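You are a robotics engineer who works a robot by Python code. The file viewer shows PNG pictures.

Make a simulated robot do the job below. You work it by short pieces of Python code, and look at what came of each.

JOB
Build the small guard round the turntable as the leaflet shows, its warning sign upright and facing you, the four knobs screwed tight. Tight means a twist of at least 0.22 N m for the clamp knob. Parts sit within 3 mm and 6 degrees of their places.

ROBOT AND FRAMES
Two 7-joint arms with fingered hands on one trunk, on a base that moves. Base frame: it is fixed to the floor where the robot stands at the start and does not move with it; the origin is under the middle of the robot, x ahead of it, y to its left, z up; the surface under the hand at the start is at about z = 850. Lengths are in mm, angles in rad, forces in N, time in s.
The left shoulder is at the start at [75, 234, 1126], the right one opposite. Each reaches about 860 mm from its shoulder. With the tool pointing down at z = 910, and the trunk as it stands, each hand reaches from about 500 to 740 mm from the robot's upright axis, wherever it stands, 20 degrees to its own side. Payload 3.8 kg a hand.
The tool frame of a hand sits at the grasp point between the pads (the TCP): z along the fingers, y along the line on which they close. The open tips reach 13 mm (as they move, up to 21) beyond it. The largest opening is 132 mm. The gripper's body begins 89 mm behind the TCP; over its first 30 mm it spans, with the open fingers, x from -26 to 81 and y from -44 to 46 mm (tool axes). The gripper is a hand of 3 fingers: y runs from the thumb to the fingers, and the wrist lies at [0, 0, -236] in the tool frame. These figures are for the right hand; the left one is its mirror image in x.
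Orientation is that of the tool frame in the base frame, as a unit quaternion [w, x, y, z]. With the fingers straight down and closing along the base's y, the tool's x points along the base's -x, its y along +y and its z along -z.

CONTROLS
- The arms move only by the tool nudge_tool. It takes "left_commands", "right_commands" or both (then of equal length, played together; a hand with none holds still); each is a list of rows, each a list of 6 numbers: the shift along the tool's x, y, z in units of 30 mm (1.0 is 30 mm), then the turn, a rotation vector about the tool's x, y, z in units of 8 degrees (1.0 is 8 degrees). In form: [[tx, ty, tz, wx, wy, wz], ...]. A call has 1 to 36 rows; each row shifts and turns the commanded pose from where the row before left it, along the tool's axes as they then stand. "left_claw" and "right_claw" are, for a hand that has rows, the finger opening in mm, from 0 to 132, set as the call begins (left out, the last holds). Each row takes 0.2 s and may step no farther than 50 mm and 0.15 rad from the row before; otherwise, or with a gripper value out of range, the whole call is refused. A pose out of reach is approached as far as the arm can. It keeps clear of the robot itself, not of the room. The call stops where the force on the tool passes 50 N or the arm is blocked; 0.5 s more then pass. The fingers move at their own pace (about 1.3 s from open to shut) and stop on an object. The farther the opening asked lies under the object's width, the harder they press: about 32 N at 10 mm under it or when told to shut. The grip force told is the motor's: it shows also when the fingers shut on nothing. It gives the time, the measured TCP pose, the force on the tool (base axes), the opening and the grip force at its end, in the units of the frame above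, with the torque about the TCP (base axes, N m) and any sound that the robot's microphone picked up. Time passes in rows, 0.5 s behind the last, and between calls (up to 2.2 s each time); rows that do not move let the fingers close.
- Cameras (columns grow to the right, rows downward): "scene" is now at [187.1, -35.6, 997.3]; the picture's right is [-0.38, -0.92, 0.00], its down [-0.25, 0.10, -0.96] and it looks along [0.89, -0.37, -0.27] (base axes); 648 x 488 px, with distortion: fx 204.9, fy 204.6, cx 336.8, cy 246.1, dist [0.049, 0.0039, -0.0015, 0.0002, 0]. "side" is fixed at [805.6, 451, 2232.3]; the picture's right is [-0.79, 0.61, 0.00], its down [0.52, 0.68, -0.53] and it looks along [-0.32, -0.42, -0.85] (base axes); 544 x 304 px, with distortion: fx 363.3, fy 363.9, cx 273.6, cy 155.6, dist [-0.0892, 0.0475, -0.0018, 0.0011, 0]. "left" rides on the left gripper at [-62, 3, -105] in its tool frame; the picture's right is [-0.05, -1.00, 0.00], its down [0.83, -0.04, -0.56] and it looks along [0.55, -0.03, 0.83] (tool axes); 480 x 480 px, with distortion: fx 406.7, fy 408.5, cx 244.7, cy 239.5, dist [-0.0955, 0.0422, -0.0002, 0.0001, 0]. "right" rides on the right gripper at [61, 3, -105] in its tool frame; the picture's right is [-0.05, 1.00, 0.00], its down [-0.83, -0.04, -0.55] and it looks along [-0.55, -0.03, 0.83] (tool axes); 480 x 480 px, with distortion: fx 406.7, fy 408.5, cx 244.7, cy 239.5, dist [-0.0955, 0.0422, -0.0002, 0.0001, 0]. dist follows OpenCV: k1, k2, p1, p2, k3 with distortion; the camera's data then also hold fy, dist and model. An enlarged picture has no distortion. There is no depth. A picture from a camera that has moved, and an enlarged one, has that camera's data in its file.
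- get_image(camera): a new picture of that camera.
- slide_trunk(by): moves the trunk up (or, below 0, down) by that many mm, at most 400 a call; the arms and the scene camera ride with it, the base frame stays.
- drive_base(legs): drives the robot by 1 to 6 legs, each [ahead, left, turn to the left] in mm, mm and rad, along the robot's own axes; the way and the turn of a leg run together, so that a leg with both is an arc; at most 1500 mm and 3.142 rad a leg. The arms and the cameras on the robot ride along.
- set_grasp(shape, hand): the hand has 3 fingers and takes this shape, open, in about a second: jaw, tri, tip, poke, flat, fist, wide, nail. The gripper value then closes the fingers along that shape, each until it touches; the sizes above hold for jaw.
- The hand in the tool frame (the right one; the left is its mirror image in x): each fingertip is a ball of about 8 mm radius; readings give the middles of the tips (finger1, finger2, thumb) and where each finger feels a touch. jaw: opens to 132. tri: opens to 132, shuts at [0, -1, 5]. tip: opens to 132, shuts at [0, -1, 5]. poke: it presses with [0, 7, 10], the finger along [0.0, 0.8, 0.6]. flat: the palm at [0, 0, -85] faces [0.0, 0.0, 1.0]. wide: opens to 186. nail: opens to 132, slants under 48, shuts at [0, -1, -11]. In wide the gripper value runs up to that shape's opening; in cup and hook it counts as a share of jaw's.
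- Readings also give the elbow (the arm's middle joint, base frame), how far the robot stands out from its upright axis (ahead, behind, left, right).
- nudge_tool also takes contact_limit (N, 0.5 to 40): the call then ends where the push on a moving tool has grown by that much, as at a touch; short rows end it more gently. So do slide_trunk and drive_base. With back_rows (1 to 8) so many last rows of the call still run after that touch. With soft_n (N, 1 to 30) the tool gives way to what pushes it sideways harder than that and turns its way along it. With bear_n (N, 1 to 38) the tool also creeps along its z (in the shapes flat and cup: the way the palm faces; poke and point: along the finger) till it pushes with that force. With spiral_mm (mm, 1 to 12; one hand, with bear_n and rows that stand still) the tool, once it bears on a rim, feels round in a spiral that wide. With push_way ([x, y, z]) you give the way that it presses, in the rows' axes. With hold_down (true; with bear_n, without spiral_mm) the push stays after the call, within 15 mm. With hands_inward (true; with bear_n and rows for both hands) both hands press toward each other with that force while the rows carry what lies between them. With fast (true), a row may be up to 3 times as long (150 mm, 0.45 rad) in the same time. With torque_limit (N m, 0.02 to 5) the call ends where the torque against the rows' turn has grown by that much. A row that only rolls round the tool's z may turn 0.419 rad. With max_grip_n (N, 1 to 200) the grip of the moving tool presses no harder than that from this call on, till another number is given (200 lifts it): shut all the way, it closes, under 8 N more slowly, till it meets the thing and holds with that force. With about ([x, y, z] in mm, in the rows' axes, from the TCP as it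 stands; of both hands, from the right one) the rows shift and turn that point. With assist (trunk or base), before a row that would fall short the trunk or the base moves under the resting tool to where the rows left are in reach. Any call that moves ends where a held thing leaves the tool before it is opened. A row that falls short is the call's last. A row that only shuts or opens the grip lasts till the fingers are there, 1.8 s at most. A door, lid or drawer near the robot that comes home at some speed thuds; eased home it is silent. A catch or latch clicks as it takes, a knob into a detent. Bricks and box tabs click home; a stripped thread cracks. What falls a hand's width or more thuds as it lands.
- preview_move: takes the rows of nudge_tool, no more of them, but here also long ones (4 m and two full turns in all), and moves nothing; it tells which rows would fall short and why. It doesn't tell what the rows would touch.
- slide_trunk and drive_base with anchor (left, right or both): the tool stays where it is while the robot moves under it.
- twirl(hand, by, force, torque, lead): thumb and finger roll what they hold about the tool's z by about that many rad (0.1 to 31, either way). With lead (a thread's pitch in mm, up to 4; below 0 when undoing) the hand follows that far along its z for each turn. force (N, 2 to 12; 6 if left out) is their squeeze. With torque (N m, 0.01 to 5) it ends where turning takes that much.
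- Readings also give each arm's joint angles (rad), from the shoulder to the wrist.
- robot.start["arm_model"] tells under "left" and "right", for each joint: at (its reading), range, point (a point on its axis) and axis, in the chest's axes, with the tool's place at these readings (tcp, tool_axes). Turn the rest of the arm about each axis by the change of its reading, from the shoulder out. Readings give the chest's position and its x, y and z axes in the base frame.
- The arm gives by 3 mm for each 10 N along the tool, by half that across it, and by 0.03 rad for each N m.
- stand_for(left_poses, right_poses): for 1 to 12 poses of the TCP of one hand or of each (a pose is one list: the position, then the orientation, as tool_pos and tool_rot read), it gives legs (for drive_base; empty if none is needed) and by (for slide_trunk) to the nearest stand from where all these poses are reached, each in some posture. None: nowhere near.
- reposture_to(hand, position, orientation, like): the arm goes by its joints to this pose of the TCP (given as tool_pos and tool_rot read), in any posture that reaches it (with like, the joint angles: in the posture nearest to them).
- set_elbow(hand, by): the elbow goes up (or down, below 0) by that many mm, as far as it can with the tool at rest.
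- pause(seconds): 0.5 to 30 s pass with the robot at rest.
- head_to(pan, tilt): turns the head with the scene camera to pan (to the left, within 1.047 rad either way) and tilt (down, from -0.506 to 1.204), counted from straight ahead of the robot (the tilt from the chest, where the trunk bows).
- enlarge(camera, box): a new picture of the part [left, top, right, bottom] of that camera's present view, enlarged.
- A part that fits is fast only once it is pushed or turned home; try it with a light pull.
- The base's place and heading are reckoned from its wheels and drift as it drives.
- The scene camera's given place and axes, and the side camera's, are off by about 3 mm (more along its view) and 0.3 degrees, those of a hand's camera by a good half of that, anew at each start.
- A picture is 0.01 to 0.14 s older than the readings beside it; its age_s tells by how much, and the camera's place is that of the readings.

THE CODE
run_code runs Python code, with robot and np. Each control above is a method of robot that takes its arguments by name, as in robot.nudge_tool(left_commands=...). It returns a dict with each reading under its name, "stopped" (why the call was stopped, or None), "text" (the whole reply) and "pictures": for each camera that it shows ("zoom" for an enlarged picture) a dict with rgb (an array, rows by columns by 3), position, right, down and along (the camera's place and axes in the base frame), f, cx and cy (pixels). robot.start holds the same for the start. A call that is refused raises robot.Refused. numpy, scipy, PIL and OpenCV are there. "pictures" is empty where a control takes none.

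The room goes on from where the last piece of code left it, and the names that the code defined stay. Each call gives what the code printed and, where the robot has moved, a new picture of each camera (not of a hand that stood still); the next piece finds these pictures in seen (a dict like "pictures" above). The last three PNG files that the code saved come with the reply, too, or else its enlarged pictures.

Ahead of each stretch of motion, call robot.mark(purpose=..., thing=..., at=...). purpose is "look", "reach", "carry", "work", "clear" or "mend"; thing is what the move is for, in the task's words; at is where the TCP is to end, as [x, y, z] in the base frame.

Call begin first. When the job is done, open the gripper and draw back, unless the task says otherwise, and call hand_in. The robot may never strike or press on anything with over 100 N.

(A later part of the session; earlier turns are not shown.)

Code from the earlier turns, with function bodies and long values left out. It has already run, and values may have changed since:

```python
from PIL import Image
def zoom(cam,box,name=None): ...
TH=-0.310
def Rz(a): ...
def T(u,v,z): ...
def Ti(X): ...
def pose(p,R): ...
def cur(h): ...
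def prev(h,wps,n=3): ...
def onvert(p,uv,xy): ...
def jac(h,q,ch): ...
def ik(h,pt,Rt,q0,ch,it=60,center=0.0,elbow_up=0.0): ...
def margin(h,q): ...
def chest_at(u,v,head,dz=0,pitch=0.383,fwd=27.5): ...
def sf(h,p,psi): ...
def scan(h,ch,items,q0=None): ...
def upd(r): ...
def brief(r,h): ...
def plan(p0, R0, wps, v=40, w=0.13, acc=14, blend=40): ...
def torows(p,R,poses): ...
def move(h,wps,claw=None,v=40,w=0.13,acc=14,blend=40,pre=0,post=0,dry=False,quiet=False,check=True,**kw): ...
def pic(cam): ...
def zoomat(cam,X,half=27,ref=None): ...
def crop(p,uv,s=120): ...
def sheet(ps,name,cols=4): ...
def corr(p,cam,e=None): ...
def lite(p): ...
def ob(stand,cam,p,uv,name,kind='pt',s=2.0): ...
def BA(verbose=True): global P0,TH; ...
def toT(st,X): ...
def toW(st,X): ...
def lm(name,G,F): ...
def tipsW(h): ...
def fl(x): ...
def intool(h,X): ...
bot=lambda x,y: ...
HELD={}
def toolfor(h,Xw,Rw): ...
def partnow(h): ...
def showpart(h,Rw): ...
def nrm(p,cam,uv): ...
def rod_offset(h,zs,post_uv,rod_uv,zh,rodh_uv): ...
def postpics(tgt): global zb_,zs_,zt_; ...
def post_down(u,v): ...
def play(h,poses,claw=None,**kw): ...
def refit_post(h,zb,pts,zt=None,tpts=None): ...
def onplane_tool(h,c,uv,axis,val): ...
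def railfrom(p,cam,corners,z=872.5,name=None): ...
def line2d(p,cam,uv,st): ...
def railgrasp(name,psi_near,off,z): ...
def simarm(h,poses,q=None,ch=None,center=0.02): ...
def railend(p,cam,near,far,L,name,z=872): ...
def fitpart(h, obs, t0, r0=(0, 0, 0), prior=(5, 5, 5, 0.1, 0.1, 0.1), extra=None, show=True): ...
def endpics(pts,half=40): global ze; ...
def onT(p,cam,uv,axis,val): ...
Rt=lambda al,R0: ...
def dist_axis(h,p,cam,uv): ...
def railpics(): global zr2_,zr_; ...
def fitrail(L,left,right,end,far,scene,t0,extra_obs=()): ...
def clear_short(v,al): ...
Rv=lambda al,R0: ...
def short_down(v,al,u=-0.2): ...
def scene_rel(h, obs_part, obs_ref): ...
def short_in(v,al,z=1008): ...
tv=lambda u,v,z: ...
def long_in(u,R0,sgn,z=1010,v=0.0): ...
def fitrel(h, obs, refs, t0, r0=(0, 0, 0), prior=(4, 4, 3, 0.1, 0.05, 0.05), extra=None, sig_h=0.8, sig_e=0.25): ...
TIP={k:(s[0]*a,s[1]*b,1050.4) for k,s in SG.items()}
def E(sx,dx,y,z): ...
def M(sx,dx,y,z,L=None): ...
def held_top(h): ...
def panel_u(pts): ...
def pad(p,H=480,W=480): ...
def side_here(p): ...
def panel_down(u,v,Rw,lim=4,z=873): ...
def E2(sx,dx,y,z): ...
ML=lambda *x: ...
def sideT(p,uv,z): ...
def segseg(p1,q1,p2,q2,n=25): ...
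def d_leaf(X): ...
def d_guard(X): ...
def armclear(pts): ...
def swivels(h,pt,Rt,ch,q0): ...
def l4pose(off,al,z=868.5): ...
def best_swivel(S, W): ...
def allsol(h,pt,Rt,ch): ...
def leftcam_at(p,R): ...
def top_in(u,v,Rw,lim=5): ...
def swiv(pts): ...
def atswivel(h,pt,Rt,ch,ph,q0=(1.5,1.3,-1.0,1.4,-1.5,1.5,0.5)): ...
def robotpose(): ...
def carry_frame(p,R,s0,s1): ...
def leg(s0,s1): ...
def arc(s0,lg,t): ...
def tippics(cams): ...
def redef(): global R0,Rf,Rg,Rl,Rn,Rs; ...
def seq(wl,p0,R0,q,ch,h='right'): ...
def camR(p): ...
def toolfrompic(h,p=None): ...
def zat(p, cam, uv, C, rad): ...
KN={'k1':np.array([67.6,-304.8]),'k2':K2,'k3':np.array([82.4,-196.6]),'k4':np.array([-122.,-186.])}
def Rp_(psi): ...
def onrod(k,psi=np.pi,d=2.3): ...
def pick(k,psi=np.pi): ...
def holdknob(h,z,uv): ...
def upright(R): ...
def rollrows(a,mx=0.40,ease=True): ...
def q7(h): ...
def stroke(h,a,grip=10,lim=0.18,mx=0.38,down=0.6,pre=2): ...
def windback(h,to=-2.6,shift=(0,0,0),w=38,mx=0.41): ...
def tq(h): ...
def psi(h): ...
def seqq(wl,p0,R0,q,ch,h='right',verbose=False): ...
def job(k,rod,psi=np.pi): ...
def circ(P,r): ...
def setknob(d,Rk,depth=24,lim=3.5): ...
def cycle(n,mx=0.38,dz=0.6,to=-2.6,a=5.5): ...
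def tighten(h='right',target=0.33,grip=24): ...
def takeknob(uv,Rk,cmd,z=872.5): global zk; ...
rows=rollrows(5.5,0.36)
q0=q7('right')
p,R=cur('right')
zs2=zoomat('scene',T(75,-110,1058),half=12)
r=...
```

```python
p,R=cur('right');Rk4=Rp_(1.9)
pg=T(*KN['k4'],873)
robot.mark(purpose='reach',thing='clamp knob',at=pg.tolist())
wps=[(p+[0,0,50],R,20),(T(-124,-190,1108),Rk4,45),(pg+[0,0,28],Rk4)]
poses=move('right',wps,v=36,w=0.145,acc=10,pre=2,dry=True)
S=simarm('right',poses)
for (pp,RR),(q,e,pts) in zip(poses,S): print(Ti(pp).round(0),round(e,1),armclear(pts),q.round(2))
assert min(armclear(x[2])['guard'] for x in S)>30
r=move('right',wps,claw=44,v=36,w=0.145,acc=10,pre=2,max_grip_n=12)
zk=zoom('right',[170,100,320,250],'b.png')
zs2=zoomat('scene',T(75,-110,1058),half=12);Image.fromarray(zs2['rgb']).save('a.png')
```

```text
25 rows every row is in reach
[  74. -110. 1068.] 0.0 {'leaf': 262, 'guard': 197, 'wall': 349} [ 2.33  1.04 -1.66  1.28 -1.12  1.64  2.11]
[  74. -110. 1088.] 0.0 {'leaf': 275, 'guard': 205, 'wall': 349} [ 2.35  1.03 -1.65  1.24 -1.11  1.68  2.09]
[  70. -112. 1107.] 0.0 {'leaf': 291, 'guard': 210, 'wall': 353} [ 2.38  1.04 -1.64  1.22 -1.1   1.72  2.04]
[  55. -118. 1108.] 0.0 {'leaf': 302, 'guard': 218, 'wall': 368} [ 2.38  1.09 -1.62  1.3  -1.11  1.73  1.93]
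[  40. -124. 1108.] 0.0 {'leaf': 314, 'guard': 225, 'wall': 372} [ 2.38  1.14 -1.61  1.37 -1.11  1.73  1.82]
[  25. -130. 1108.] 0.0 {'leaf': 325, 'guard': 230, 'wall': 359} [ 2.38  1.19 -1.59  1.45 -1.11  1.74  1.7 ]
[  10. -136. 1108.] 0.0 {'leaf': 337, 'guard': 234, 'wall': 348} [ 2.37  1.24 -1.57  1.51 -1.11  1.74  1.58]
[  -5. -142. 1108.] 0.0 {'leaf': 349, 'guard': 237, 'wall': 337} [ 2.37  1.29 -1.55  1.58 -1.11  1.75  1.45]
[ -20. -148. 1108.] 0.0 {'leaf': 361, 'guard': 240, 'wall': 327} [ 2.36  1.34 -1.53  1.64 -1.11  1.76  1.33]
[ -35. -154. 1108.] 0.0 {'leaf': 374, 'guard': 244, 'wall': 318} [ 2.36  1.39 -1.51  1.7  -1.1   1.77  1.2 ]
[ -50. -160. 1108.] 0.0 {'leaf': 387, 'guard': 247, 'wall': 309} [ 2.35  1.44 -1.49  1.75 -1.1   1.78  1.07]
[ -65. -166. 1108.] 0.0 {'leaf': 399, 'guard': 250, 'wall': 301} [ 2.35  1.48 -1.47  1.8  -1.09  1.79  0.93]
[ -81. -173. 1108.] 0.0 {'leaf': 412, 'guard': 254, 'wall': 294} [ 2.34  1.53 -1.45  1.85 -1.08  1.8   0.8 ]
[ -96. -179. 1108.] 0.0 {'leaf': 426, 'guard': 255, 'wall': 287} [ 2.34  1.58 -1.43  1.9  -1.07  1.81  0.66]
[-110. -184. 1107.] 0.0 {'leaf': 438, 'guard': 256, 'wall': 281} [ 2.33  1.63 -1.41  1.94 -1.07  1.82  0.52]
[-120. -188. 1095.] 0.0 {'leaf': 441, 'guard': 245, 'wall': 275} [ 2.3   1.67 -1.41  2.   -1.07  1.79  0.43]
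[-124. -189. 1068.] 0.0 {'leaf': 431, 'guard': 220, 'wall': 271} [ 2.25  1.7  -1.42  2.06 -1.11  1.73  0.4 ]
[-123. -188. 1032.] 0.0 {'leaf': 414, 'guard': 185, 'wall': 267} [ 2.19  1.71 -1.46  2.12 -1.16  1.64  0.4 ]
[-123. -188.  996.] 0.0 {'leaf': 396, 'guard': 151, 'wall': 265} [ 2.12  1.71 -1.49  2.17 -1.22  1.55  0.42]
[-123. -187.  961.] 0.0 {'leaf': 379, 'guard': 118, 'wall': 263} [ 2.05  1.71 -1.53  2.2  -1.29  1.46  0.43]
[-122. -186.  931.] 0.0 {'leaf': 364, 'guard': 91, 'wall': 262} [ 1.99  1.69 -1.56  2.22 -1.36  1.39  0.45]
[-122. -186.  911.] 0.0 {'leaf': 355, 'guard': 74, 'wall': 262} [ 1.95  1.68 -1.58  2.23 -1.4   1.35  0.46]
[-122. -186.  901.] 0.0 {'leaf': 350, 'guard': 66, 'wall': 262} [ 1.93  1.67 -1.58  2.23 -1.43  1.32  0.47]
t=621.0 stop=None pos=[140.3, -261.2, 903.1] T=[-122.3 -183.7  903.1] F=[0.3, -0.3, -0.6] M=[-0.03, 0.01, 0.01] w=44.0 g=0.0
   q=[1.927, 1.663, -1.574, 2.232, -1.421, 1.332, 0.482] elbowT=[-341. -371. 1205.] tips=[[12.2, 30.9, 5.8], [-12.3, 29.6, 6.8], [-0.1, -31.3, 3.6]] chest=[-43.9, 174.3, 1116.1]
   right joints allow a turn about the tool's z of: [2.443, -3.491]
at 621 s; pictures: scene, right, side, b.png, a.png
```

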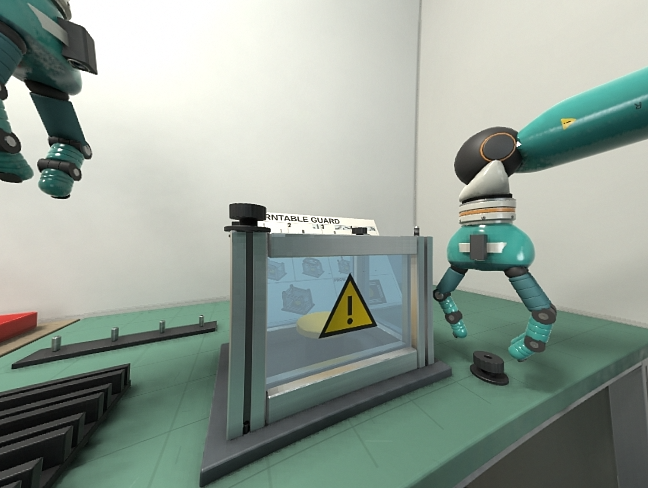

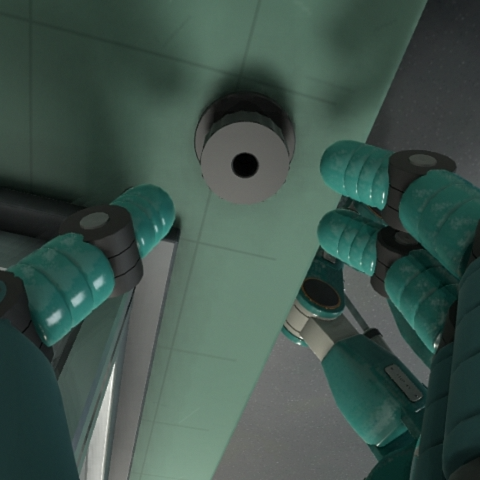

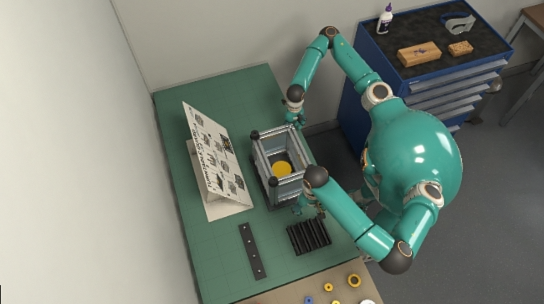

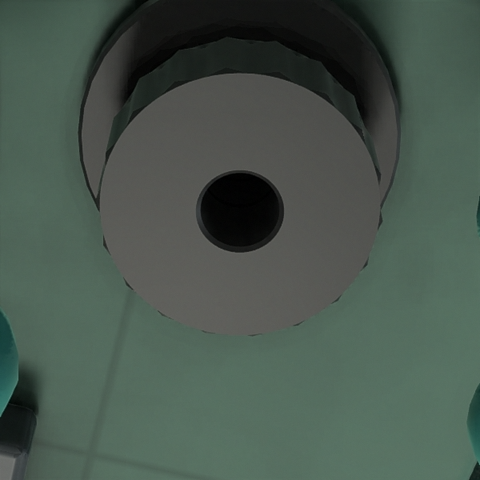

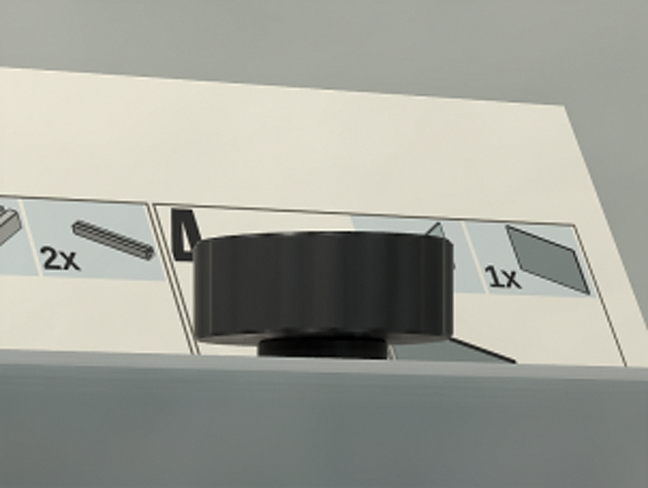

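```python
print('knob C top',onT(zs2,'scene',(323,231),0,75-13.6).round(1))
takeknob((240,211),Rk4,pg+[0,0,28])
```

```text
knob C top [  61.4 -101.2 1060.6]
[-122.95 -184.8   874.  ]
t=622.9 stop=None pos=[138.3, -260.6, 874.2] T=[-124.4 -183.8  874.2] F=[-0.5, 0.6, 0.1] M=[-0.01, -0.01, -0.04] w=44.0 g=0.2
   q=[1.943, 1.651, -1.679, 2.241, -1.482, 1.253, 0.487] elbowT=[-337. -370. 1200.] tips=[[12.2, 30.9, 5.8], [-12.3, 29.6, 6.8], [-0.1, -31.3, 3.6]] chest=[-41.8, 174.5, 1111.8]
   right joints allow a turn about the tool's z of: [2.443, -3.491]
t=624.6 stop=None pos=[138.1, -260.7, 873.9] T=[-124.6 -184.   873.9] F=[-0.4, -0.1, 0.4] M=[0.0, 0.0, -0.02] w=25.5 g=9.0
   q=[1.941, 1.651, -1.679, 2.239, -1.482, 1.253, 0.487] elbowT=[-337. -370. 1200.] tips=[[12.0, 21.1, 5.1], [-11.9, 18.1, 5.1], [0.0, -21.4, 3.4]] chest=[-41.9, 174.5, 1111.8]
   right_touch: [[8.9, 14.6, 5.0], [-8.2, 12.8, 5.5], [-0.2, -14.2, 3.6]]
   right joints allow a turn about the tool's z of: [2.443, -3.491]
at 625 s; pictures: scene, right, side, b.png
```

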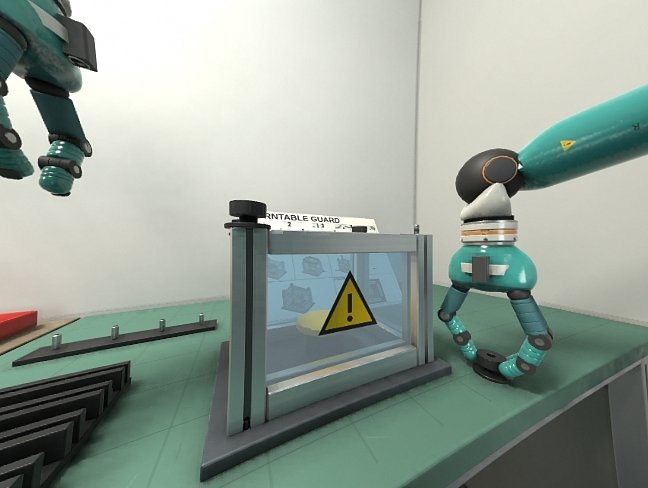

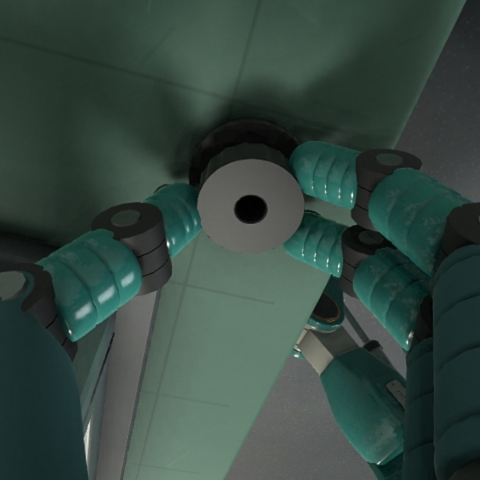

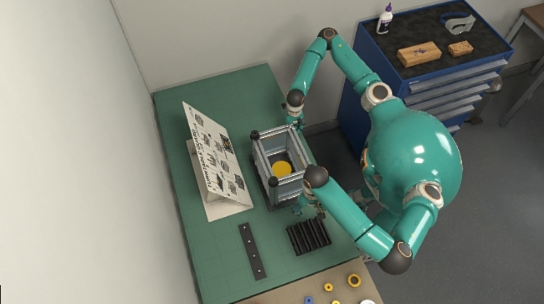

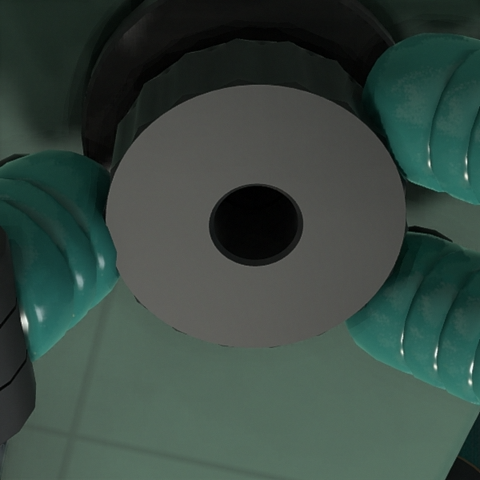

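```python
holdknob('right',zk,(256,225))
HELD['right']=(np.array([1.9,0.8,23.9]),HELD['right'][1])
p,R=cur('right');RD=Rp_(5.0)
pf,Rf_=toolfor('right',T(*TIP['D'][:2],1059),RD)
wps=[(p+[0,0,30],R,12),(T(-134,-205,965),Rp_(2.5),25),(T(-124,-192,1106),Rp_(3.95),35),(T(*Ti(pf)[:2],1106),Rf_,16),(pf,Rf_)]
poses=move('right',wps,v=28,w=0.145,acc=8,dry=True)
S=simarm('right',poses)
for (pp,RR),(q,e,pts) in zip(poses,S): print(Ti(pp).round(0),Ti(pp+RR@[84,0,-105]).round(0),round(float(d_guard(Ti(pp+RR@[0,-60,-65]))[0])),round(e,1),armclear(pts),q.round(2))
```

```text
held [ 3.03  1.9  23.91] [2.83 0.   0.  ]
26 rows every row is in reach
[-125. -184.  882.] [ -97. -263.  987.] 38 0.0 {'leaf': 342, 'guard': 51, 'wall': 263} [ 1.95  1.66 -1.66  2.25 -1.46  1.28  0.48]
[-125. -184.  897.] [ -97. -263. 1002.] 37 0.0 {'leaf': 350, 'guard': 63, 'wall': 263} [ 1.98  1.68 -1.63  2.24 -1.42  1.32  0.47]
[-126. -187.  913.] [ -92. -264. 1018.] 36 0.0 {'leaf': 359, 'guard': 77, 'wall': 262} [ 2.    1.7  -1.61  2.24 -1.39  1.35  0.36]
[-128. -192.  928.] [ -83. -263. 1033.] 33 0.0 {'leaf': 368, 'guard': 93, 'wall': 261} [ 2.01  1.73 -1.58  2.24 -1.36  1.39  0.19]
[-131. -197.  943.] [ -76. -261. 1048.] 31 0.0 {'leaf': 377, 'guard': 108, 'wall': 261} [ 2.03  1.75 -1.55  2.23 -1.32  1.43  0.02]
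[-133. -202.  957.] [ -69. -257. 1062.] 30 0.0 {'leaf': 386, 'guard': 123, 'wall': 260} [ 2.05  1.77 -1.53  2.22 -1.29  1.47 -0.14]
[-133. -204.  972.] [ -63. -250. 1077.] 28 0.0 {'leaf': 393, 'guard': 137, 'wall': 260} [ 2.06  1.78 -1.5   2.21 -1.26  1.51 -0.3 ]
[-133. -203.  986.] [ -56. -238. 1091.] 27 0.0 {'leaf': 399, 'guard': 149, 'wall': 261} [ 2.08  1.78 -1.47  2.19 -1.24  1.54 -0.44]
[-132. -202. 1000.] [ -51. -226. 1105.] 31 0.0 {'leaf': 405, 'guard': 160, 'wall': 262} [ 2.1   1.77 -1.45  2.17 -1.21  1.58 -0.58]
[-131. -201. 1014.] [ -47. -212. 1119.] 43 0.0 {'leaf': 411, 'guard': 173, 'wall': 263} [ 2.12  1.76 -1.42  2.15 -1.19  1.62 -0.73]
[-130. -199. 1028.] [ -46. -199. 1133.] 57 0.0 {'leaf': 417, 'guard': 185, 'wall': 264} [ 2.13  1.75 -1.4   2.13 -1.16  1.66 -0.87]
[-129. -198. 1042.] [ -45. -186. 1147.] 72 0.0 {'leaf': 423, 'guard': 198, 'wall': 265} [ 2.15  1.74 -1.37  2.11 -1.14  1.69 -1.01]
[-128. -197. 1056.] [ -47. -173. 1161.] 87 0.0 {'leaf': 429, 'guard': 210, 'wall': 267} [ 2.17  1.73 -1.35  2.08 -1.12  1.73 -1.15]
[-127. -195. 1070.] [ -50. -160. 1175.] 103 0.0 {'leaf': 434, 'guard': 223, 'wall': 269} [ 2.19  1.71 -1.33  2.06 -1.1   1.77 -1.29]
[-126. -194. 1084.] [ -55. -148. 1189.] 118 0.0 {'leaf': 440, 'guard': 236, 'wall': 271} [ 2.2   1.7  -1.3   2.03 -1.08  1.8  -1.43]
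[-124. -192. 1096.] [ -61. -136. 1201.] 132 0.0 {'leaf': 445, 'guard': 248, 'wall': 273} [ 2.22  1.68 -1.28  2.   -1.07  1.84 -1.56]
[-120. -186. 1104.] [ -66. -122. 1209.] 140 0.0 {'leaf': 446, 'guard': 254, 'wall': 276} [ 2.23  1.65 -1.27  1.98 -1.06  1.85 -1.69]
[-115. -177. 1106.] [ -70. -105. 1211.] 141 0.0 {'leaf': 441, 'guard': 253, 'wall': 280} [ 2.23  1.62 -1.26  1.97 -1.06  1.86 -1.81]
[-108. -166. 1106.] [ -74.  -89. 1211.] 139 0.0 {'leaf': 436, 'guard': 251, 'wall': 284} [ 2.23  1.58 -1.25  1.96 -1.06  1.85 -1.93]
[-101. -155. 1106.] [ -79.  -74. 1211.] 137 0.0 {'leaf': 430, 'guard': 248, 'wall': 289} [ 2.22  1.54 -1.25  1.94 -1.07  1.85 -2.04]
[ -95. -144. 1106.] [ -84.  -60. 1211.] 134 0.0 {'leaf': 424, 'guard': 243, 'wall': 295} [ 2.22  1.5  -1.24  1.93 -1.07  1.84 -2.16]
[ -88. -133. 1106.] [ -89.  -49. 1211.] 132 0.0 {'leaf': 418, 'guard': 239, 'wall': 300} [ 2.22  1.46 -1.23  1.92 -1.08  1.84 -2.28]
[ -81. -122. 1106.] [ -95.  -39. 1211.] 128 0.0 {'leaf': 413, 'guard': 235, 'wall': 307} [ 2.22  1.42 -1.23  1.9  -1.08  1.84 -2.4 ]
[ -76. -113. 1103.] [ -99.  -32. 1208.] 124 0.0 {'leaf': 407, 'guard': 230, 'wall': 311} [ 2.21  1.39 -1.22  1.89 -1.09  1.83 -2.5 ]
[ -75. -112. 1091.] [ -99.  -31. 1196.] 111 0.0 {'leaf': 400, 'guard': 221, 'wall': 310} [ 2.19  1.4  -1.23  1.92 -1.1   1.8  -2.51]
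[ -75. -112. 1083.] [ -99.  -31. 1188.] 104 0.0 {'leaf': 396, 'guard': 215, 'wall': 308} [ 2.18  1.4  -1.24  1.93 -1.11  1.78 -2.51]
at 625 s; pictures: scene, side
```

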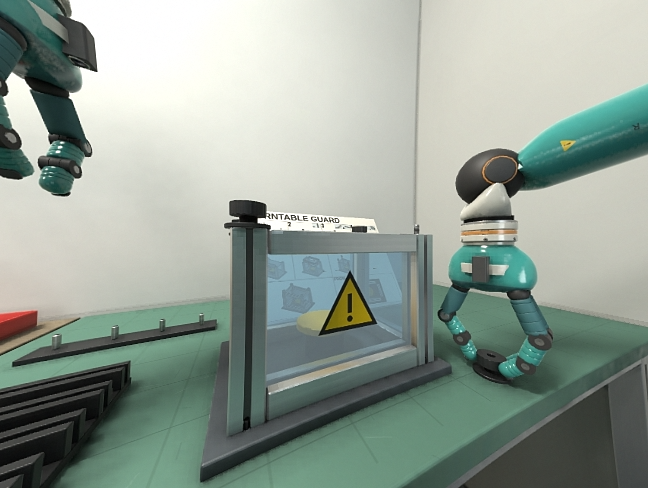

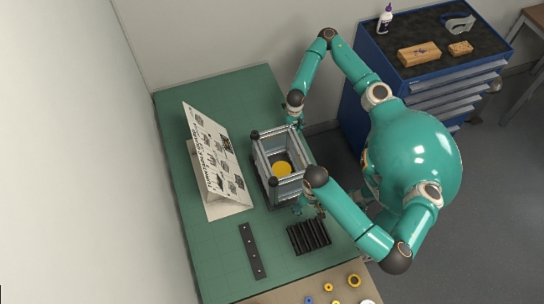

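```python
robot.mark(purpose='carry',thing='clamp knob',at=(pf-[0,0,18]).tolist())
r=move('right',wps,v=28,w=0.145,acc=8)
showpart('right',RD);print('lag',Rz(-TH)@(pf-cur('right')[0]))
zs2=zoomat('scene',T(-75,-110,1056),half=16);Image.fromarray(zs2['rgb']).save('b.png')
zk=zoom('right',[110,50,390,330],'c.png')
```

```text
t=630.2 stop=None pos=[207.9, -208.9, 1081.1] T=[ -75.  -112.6 1081.1] F=[-0.1, -1.0, 0.0] M=[0.01, 0.04, -0.01] w=24.7 g=12.1
   q=[2.154, 1.405, -1.232, 1.939, -1.122, 1.77, -2.51] elbowT=[-272. -327. 1245.] tips=[[11.9, 20.0, 5.0], [-11.9, 18.1, 5.1], [0.0, -21.4, 3.4]] chest=[-42.6, 175.5, 1114.8]
   right_touch: [[9.5, 15.1, 4.7], [-7.9, 12.8, 5.2], [0.1, -14.4, 4.4]]
   right joints allow a turn about the tool's z of: [5.585, -0.524]
part T [ -74.62 -110.38 1057.21] rot err mrad (table axes) [ 4.5 -4.5  4. ]
lag [-0.19  0.64  1.8 ]
at 630 s; pictures: scene, right, side, b.png, c.png
```

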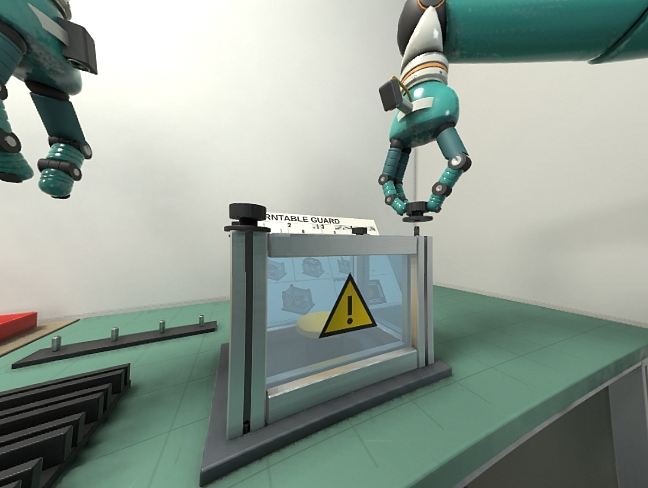

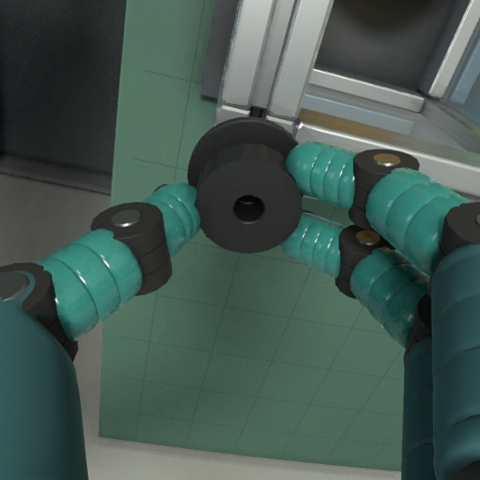

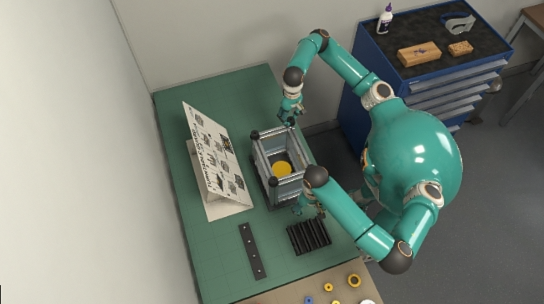

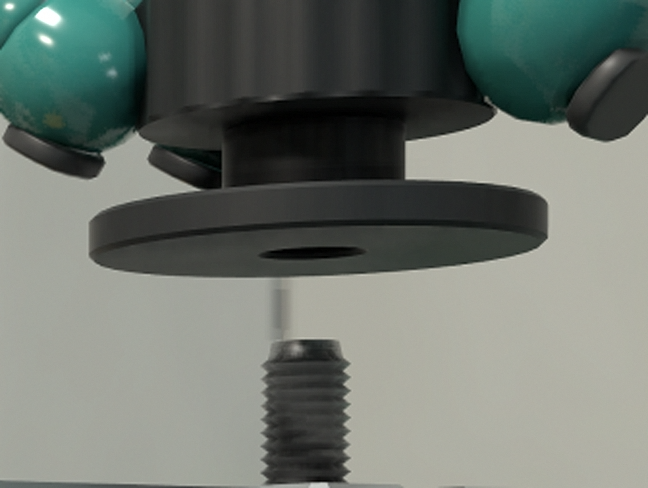

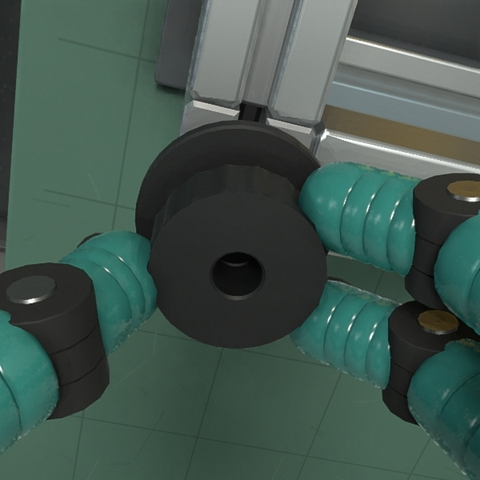

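```python
tipS=onT(zs2,'scene',(306,343),0,-75);hS=onT(zs2,'scene',(312,253),0,-75);print('scene tip',tipS,'hole',hS)
zb_=1050.6+hS[2]-tipS[2];print(zb_)
print('right hole',onT(zk,'right',(237.5,276),2,zb_+24).round(2),'post edge',[onT(zk,'right',uv,2,1035.5).round(1) for uv in [(186,100),(322,130)]],'slot',onT(zk,'right',(253,115),2,1035.5).round(1))
print('near rail',[onT(zk,'right',uv,2,1034.5).round(1) for uv in [(202,20),(352,20)]])
```

```text
scene tip [ -75.   -109.94 1050.53] hole [ -75.   -110.7  1059.01]
1059.0832923932624
right hole [ -74.53 -107.97 1083.08] post edge [array([ -88.8,  -94. , 1035.5]), array([ -58.1,  -93.3, 1035.5])] slot [ -73.9  -93.7 1035.5]
near rail [array([ -88.9,  -77.7, 1034.5]), array([ -58.9,  -70.4, 1034.5])]
at 630 s; pictures: none, as the robot has not moved
```

```python
p0_=cur('right')[0]
r=setknob((0.8,-0.7),RD,depth=23)
zs2=zoomat('scene',T(-75,-110,1048),half=16);Image.fromarray(zs2['rgb']).save('a.png')
if r['stopped'] and p0_[2]-cur('right')[0][2]>15.5:
    robot.mark(purpose='work',thing='clamp knob',at=(cur('right')[0]-[0,0,5]).tolist())
    rows=rollrows(5.5,0.36);print(robot.preview_move(right_commands=rows)['text'].split('\n')[0])
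    q0=q7('right');r=upd(robot.nudge_tool(right_commands=rows,bear_n=2,torque_limit=0.18,about=[1.6,0.4,0.0]));brief(r,'right');print('turned',q7('right')-q0)
    zs2=zoomat('scene',T(-75,-110,1048),half=16);Image.fromarray(zs2['rgb']).save('b.png')
```

```text
t=632.8 stop=stopped in row 11 (right hand): the force on the tool changed by as much as was asked; the commanded pose now lies on the row's line, as far along as the tool got pos=[208.6, -208.0, 1064.1] T=[ -74.6 -111.5 1064.1] F=[1.9, 1.7, 0.5] M=[0.03, -0.04, -0.01] w=24.9 g=11.9
   q=[2.143, 1.412, -1.271, 1.969, -1.145, 1.728, -2.508] elbowT=[-275. -329. 1242.] tips=[[11.9, 20.0, 5.0], [-11.9, 18.1, 5.1], [0.0, -21.4, 3.4]] chest=[-42.3, 175.7, 1114.5]
   right_touch: [[9.5, 15.4, 4.6], [-8.9, 13.2, 4.1], [-0.1, -13.6, 3.6]]
   right joints allow a turn about the tool's z of: [5.585, -0.524]
   stopped in row 11 (right hand): the force on the tool changed by as much as was asked; the commanded pose now lies on the row's line, as far along as the tool got
moved [  0.38   1.08 -17.  ] F table [1.26 2.22 0.5 ]
every row is in reach
t=636.8 stop=None pos=[209.1, -208.6, 1062.6] T=[ -74.  -111.9 1062.6] F=[1.7, 0.5, 0.5] M=[0.0, -0.03, -0.01] w=23.8 g=11.8
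   q=[2.354, 1.422, -1.548, 1.963, -1.096, 1.625, 2.939] elbowT=[-285. -322. 1269.] tips=[[11.9, 20.0, 5.0], [-11.9, 18.1, 5.1], [0.0, -21.4, 3.4]] chest=[-42.4, 175.7, 1114.5]
   right_touch: [[8.5, 14.2, 5.6], [-8.6, 12.9, 5.3], [-0.4, -13.7, 3.6]]
   right joints allow a turn about the tool's z of: [0.0, -6.109]
turned 5.447
at 637 s; pictures: scene, right, side, a.png, b.png
```

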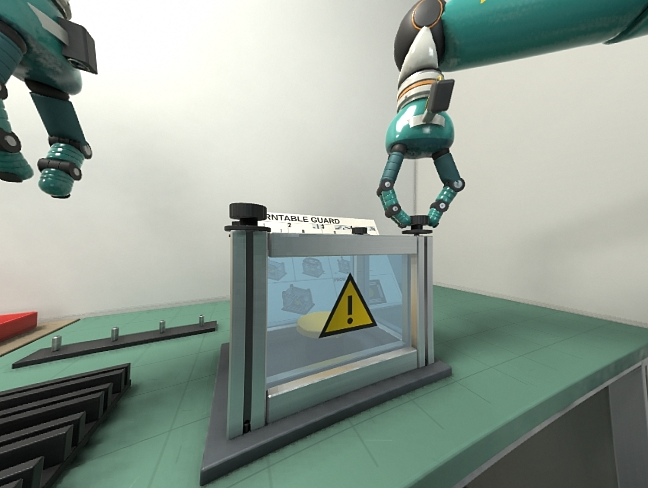

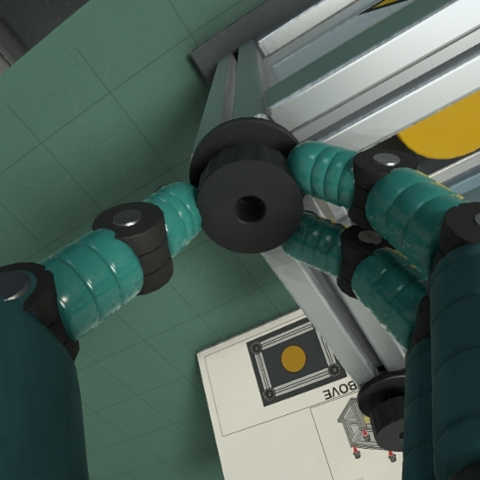

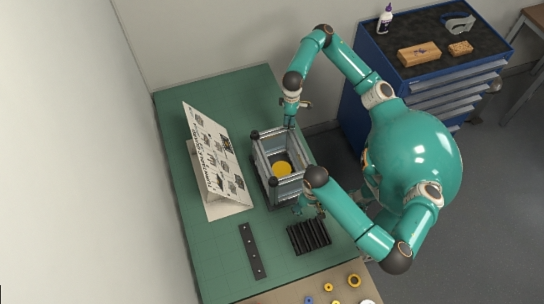

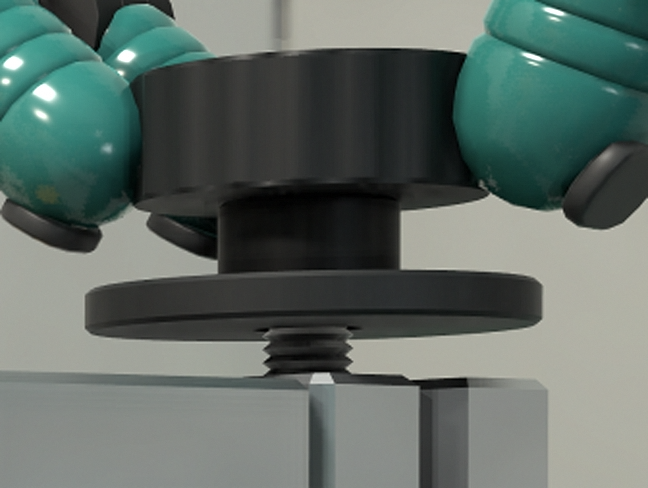

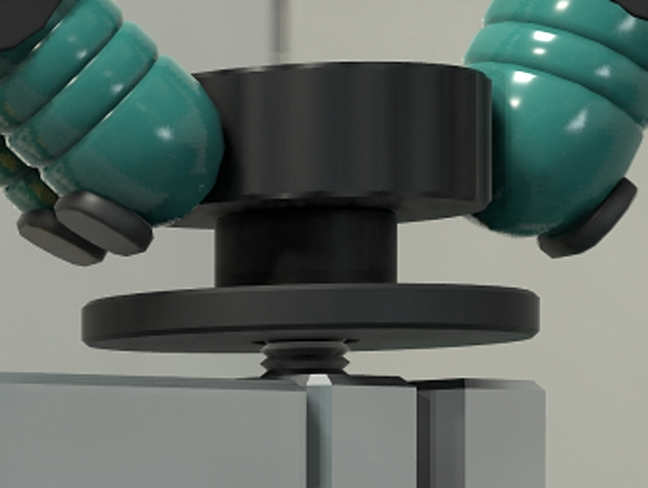

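```python
p,R=cur('right')
windback('right',to=-2.55,shift=R@np.array([1.7,0.3,0])+np.array([0.25,0.1,-0.7]))
r=stroke('right',5.4,down=0,grip=10)
if not r['stopped']: r=cycle(2,to=-2.55,a=5.4,dz=0.7)
zs2=zoomat('scene',T(-75,-110,1048),half=16);Image.fromarray(zs2['rgb']).save('b.png')
```

```text
t=641.5 stop=None pos=[207.7, -207.7, 1061.9] T=[ -75.6 -111.5 1061.9] F=[-0.2, 0.2, -0.2] M=[0.0, 0.0, 0.02] w=38.2 g=0.0
   q=[1.932, 1.354, -0.997, 1.965, -1.203, 1.847, -2.613] elbowT=[-256. -331. 1207.] tips=[[11.2, 27.0, 5.0], [-11.8, 27.2, 5.3], [0.4, -27.8, 4.3]] chest=[-42.8, 175.5, 1115.1]
   right joints allow a turn about the tool's z of: [5.76, -0.349]
t=646.0 stop=None pos=[208.5, -209.3, 1061.2] T=[ -74.3 -112.7 1061.2] F=[2.4, -1.5, 0.0] M=[-0.01, -0.02, 0.0] w=24.3 g=10.1
   q=[2.34, 1.421, -1.532, 1.967, -1.098, 1.63, 2.695] elbowT=[-284. -321. 1269.] tips=[[12.3, 19.4, 4.0], [-12.1, 20.0, 5.4], [-0.2, -20.2, 4.0]] chest=[-42.1, 175.1, 1114.3]
   right_touch: [[7.5, 16.3, 3.7], [-8.9, 14.2, 4.5], [0.9, -13.6, 3.5]]
   right joints allow a turn about the tool's z of: [0.349, -5.76]
turned 5.31
t=650.8 stop=None pos=[209.0, -206.9, 1060.1] T=[ -74.6 -110.3 1060.1] F=[0.0, 0.3, 0.0] M=[0.03, -0.01, 0.01] w=36.5 g=0.1
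   q=[1.934, 1.354, -0.997, 1.965, -1.201, 1.841, -2.604] elbowT=[-253. -330. 1206.] tips=[[11.9, 26.7, 4.8], [-12.1, 26.5, 5.7], [-0.2, -27.8, 4.5]] chest=[-43.2, 174.9, 1114.5]
   right joints allow a turn about the tool's z of: [5.76, -0.349]
t=656.1 stop=None pos=[209.0, -207.7, 1060.1] T=[ -74.4 -111.1 1060.1] F=[-1.0, -1.1, -0.8] M=[0.01, -0.01, 0.04] w=22.9 g=10.3
   q=[2.351, 1.419, -1.543, 1.967, -1.096, 1.63, 2.688] elbowT=[-281. -323. 1266.] tips=[[11.6, 20.0, 5.1], [-11.8, 19.4, 4.9], [-0.6, -19.9, 3.6]] chest=[-43.3, 173.6, 1113.5]
   right_touch: [[9.0, 15.2, 5.3], [-8.2, 14.1, 4.6], [-0.3, -14.2, 3.4]]
   right joints allow a turn about the tool's z of: [0.349, -5.76]
turned 5.29
t=661.2 stop=None pos=[208.5, -207.4, 1061.2] T=[ -74.9 -110.9 1061.2] F=[-0.4, 0.0, -0.3] M=[0.02, 0.0, 0.0] w=38.5 g=0.1
   q=[1.911, 1.349, -0.986, 1.96, -1.206, 1.845, -2.604] elbowT=[-257. -329. 1205.] tips=[[11.9, 27.5, 4.9], [-12.7, 27.7, 5.5], [0.2, -28.5, 4.8]] chest=[-44.1, 175.2, 1117.7]
   right joints allow a turn about the tool's z of: [5.76, -0.349]
t=665.6 stop=None pos=[209.6, -207.0, 1060.8] T=[ -74.  -110.2 1060.8] F=[3.8, 1.4, 0.1] M=[0.07, -0.04, 0.05] w=23.8 g=10.2
   q=[2.314, 1.421, -1.515, 1.972, -1.107, 1.627, 2.704] elbowT=[-283. -325. 1267.] tips=[[11.3, 19.5, 5.4], [-12.4, 18.6, 5.7], [0.0, -20.9, 3.9]] chest=[-44.1, 174.9, 1117.6]
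   right_touch: [[8.8, 13.9, 5.6], [-8.0, 14.2, 5.5], [-0.6, -14.9, 4.3]]
   right joints allow a turn about the tool's z of: [0.349, -5.76]
turned 5.31
at 666 s; pictures: scene, right, side, b.png
```

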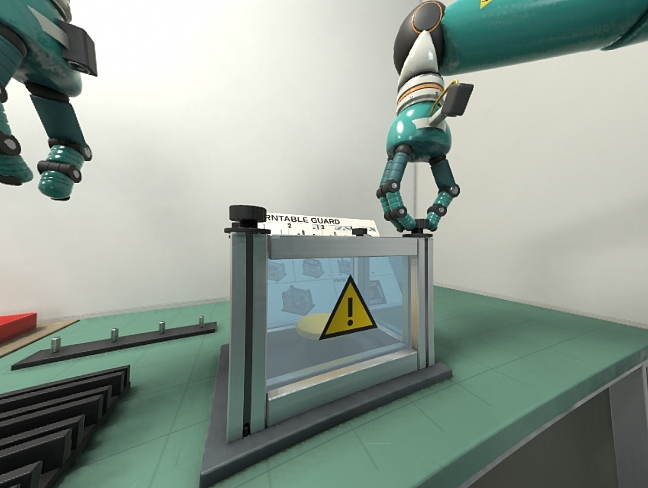

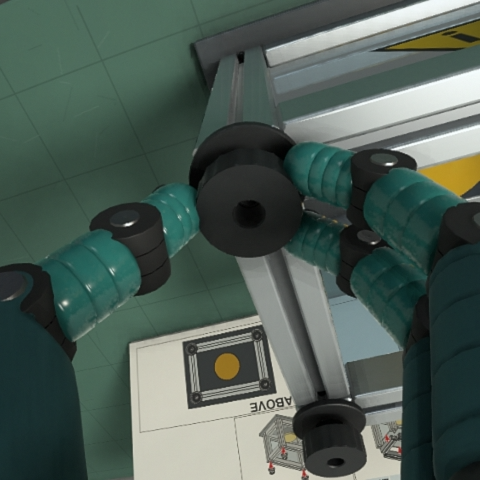

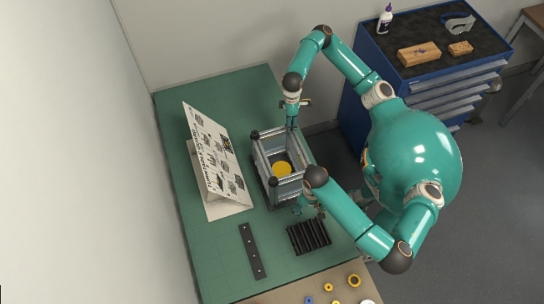

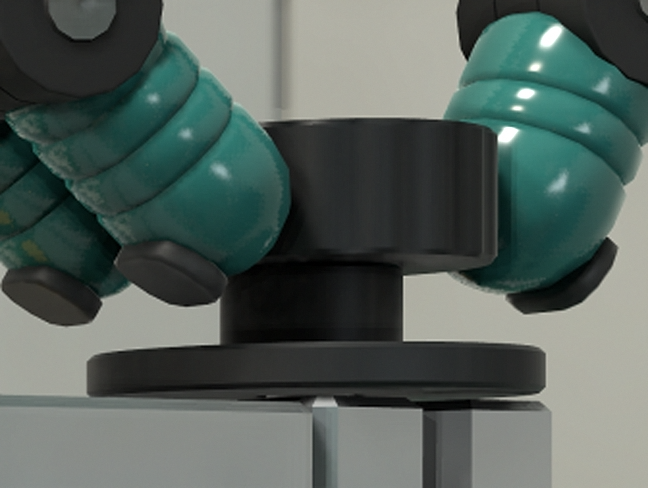

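```python
r=cycle(1,mx=0.22,dz=1.0,to=-2.55,a=5.1)
if r['stopped']: r=tighten(target=0.38)
print([l for l in r['text'].split('\n') if 'sound' in l.lower()])
zs2=zoomat('scene',T(-75,-110,1048),half=16);Image.fromarray(zs2['rgb']).save('b.png')
```

```text
t=670.2 stop=None pos=[209.0, -207.9, 1060.4] T=[ -74.3 -111.3 1060.4] F=[0.0, 0.0, 0.0] M=[0.01, -0.05, -0.01] w=37.4 g=0.0
   q=[1.902, 1.349, -0.984, 1.967, -1.213, 1.84, -2.62] elbowT=[-254. -333. 1207.] tips=[[12.3, 27.4, 6.1], [-12.3, 27.1, 6.6], [0.4, -28.3, 2.6]] chest=[-44.6, 174.4, 1117.8]
   right joints allow a turn about the tool's z of: [5.76, -0.349]
t=676.4 stop=stopped in row 26 (right hand): the torque grew by the amount asked; the commanded pose is now the measured one pos=[206.8, -207.4, 1059.5] T=[ -76.5 -111.5 1059.5] F=[-3.1, -0.3, 1.1] M=[-0.01, -0.03, 0.05] w=25.0 g=10.0
   q=[2.265, 1.421, -1.443, 1.974, -1.117, 1.66, 2.068] elbowT=[-281. -326. 1255.] tips=[[12.0, 17.4, 4.1], [-12.3, 21.0, 5.1], [0.1, -21.6, 3.9]] chest=[-43.1, 174.9, 1115.8]
   right_touch: [[8.4, 14.0, 4.9], [-9.0, 15.0, 4.9], [0.7, -13.5, 3.8]]
   right joints allow a turn about the tool's z of: [0.873, -5.061]
   stopped in row 26 (right hand): the torque grew by the amount asked; the commanded pose is now the measured one
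turned 4.69
start torque 0.1
t=681.2 stop=stopped in row 10 (right hand): the torque grew by the amount asked; the commanded pose is now the measured one pos=[203.9, -206.7, 1057.5] T=[ -79.5 -111.8 1057.5] F=[-4.1, -0.7, -0.6] M=[0.07, 0.01, 0.32] w=22.9 g=23.9
   q=[2.279, 1.426, -1.461, 1.984, -1.11, 1.651, 2.435] elbowT=[-283. -326. 1258.] tips=[[11.3, 13.6, 3.3], [-11.2, 20.8, 4.7], [1.1, -19.3, 2.9]] chest=[-43.6, 175.0, 1115.9]
   right_touch: [[6.7, 11.0, 4.3], [-11.0, 16.5, 5.1], [-1.4, -13.7, 2.9]]
   right joints allow a turn about the tool's z of: [0.524, -5.585]
   stopped in row 10 (right hand): the torque grew by the amount asked; the commanded pose is now the measured one
turned 0.3629356164732851
[]
at 681 s; pictures: scene, right, side, b.png
```

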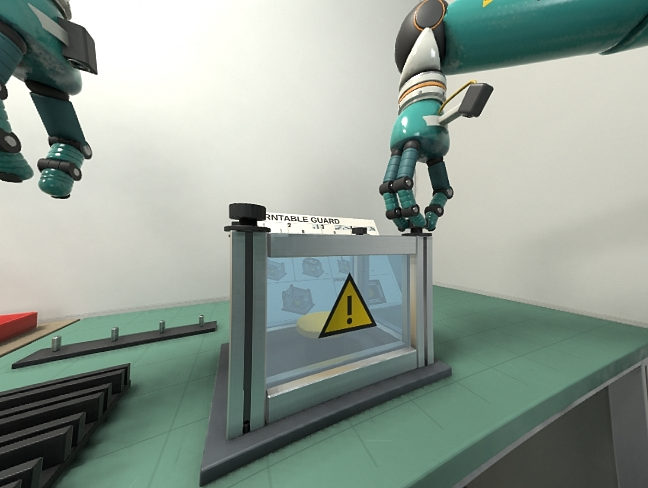

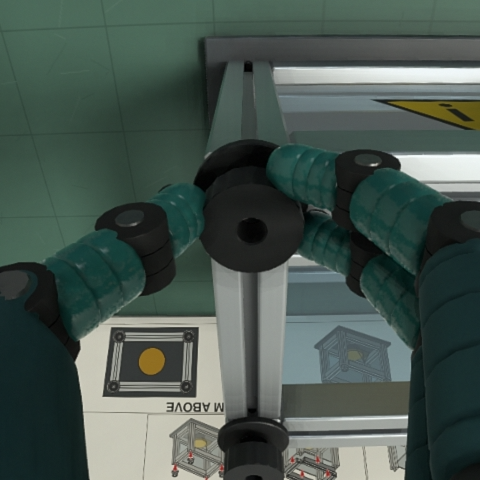

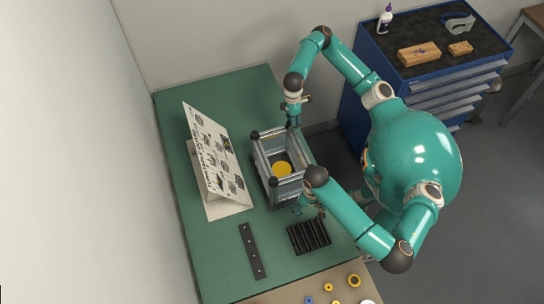

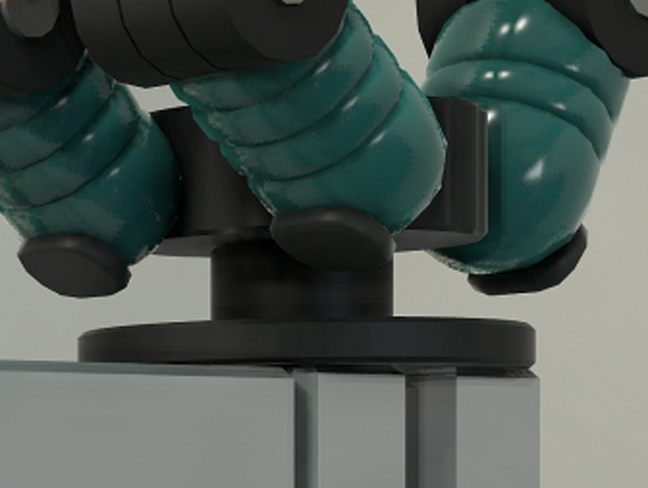

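```python
p,R=cur('right');pe=T(-135,-175,1200)
robot.mark(purpose='clear',thing='clamp knob',at=pe.tolist())
wps=[(p+[0,0,55],R,25),(pe,Rp_(0.8))]
r=move('right',wps,claw=70,v=30,w=0.13,acc=10,pre=2,max_grip_n=200)
zs2=zoom('scene',[190,190,470,490-2],'a.png')
zs_=zoom('side',[215,105,355,215],'b.png')
```

```text
t=685.6 stop=None pos=[130.2, -247.3, 1201.2] T=[-136.3 -173.8 1201.2] F=[0.1, -0.7, 0.9] M=[0.02, 0.0, -0.02] w=68.5 g=0.0
   q=[2.604, 1.567, -1.473, 1.791, -0.932, 2.011, 1.527] elbowT=[-345. -336. 1292.] tips=[[12.2, 41.9, 4.3], [-11.9, 43.6, 4.4], [0.2, -43.5, 4.6]] chest=[-43.4, 175.2, 1116.3]
   right joints allow a turn about the tool's z of: [1.571, -4.538]
at 686 s; pictures: scene, right, side, a.png, b.png
```

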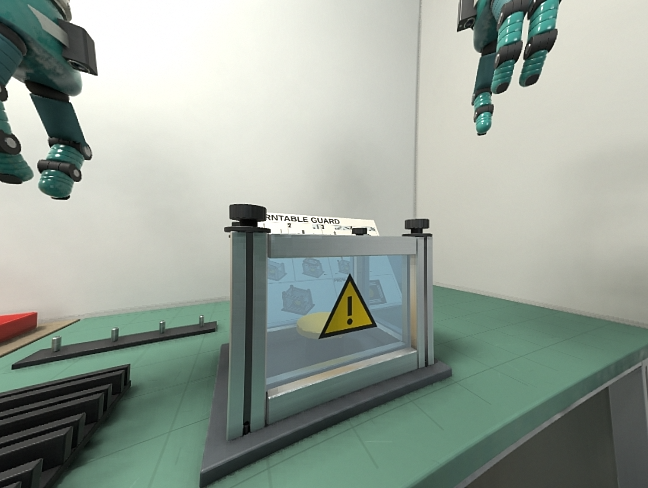

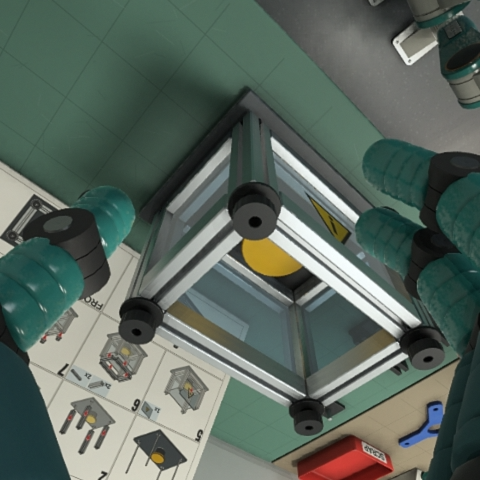

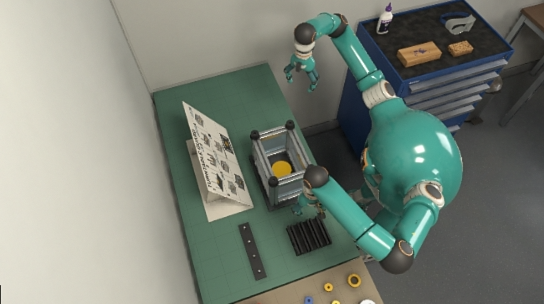

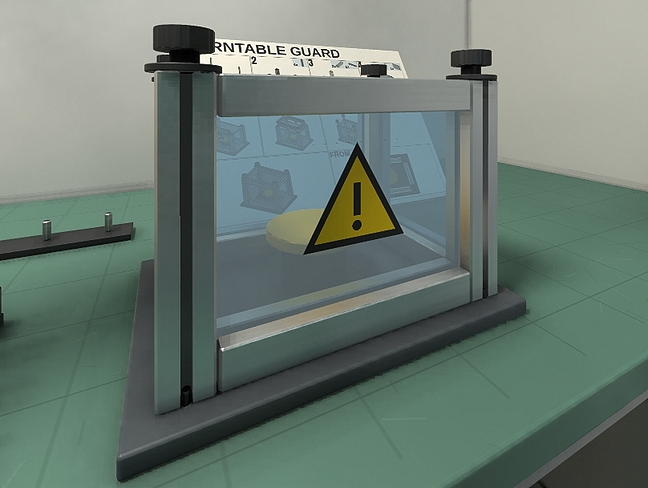

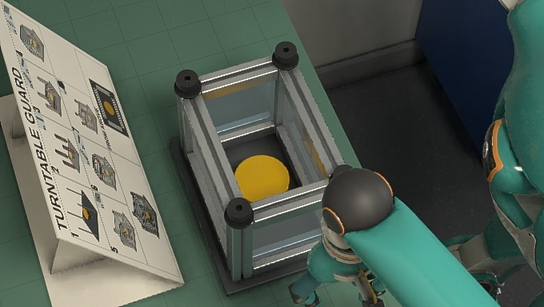

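```python
zA=zoom('left',[60,200,420,480],'a.png')
zB=zoom('right',[110,130,450,470],'b.png')
zD=zoom('scene',[395,335,455,380],'c.png')
```

```text
at 686 s; pictures: a.png, b.png, c.png
```

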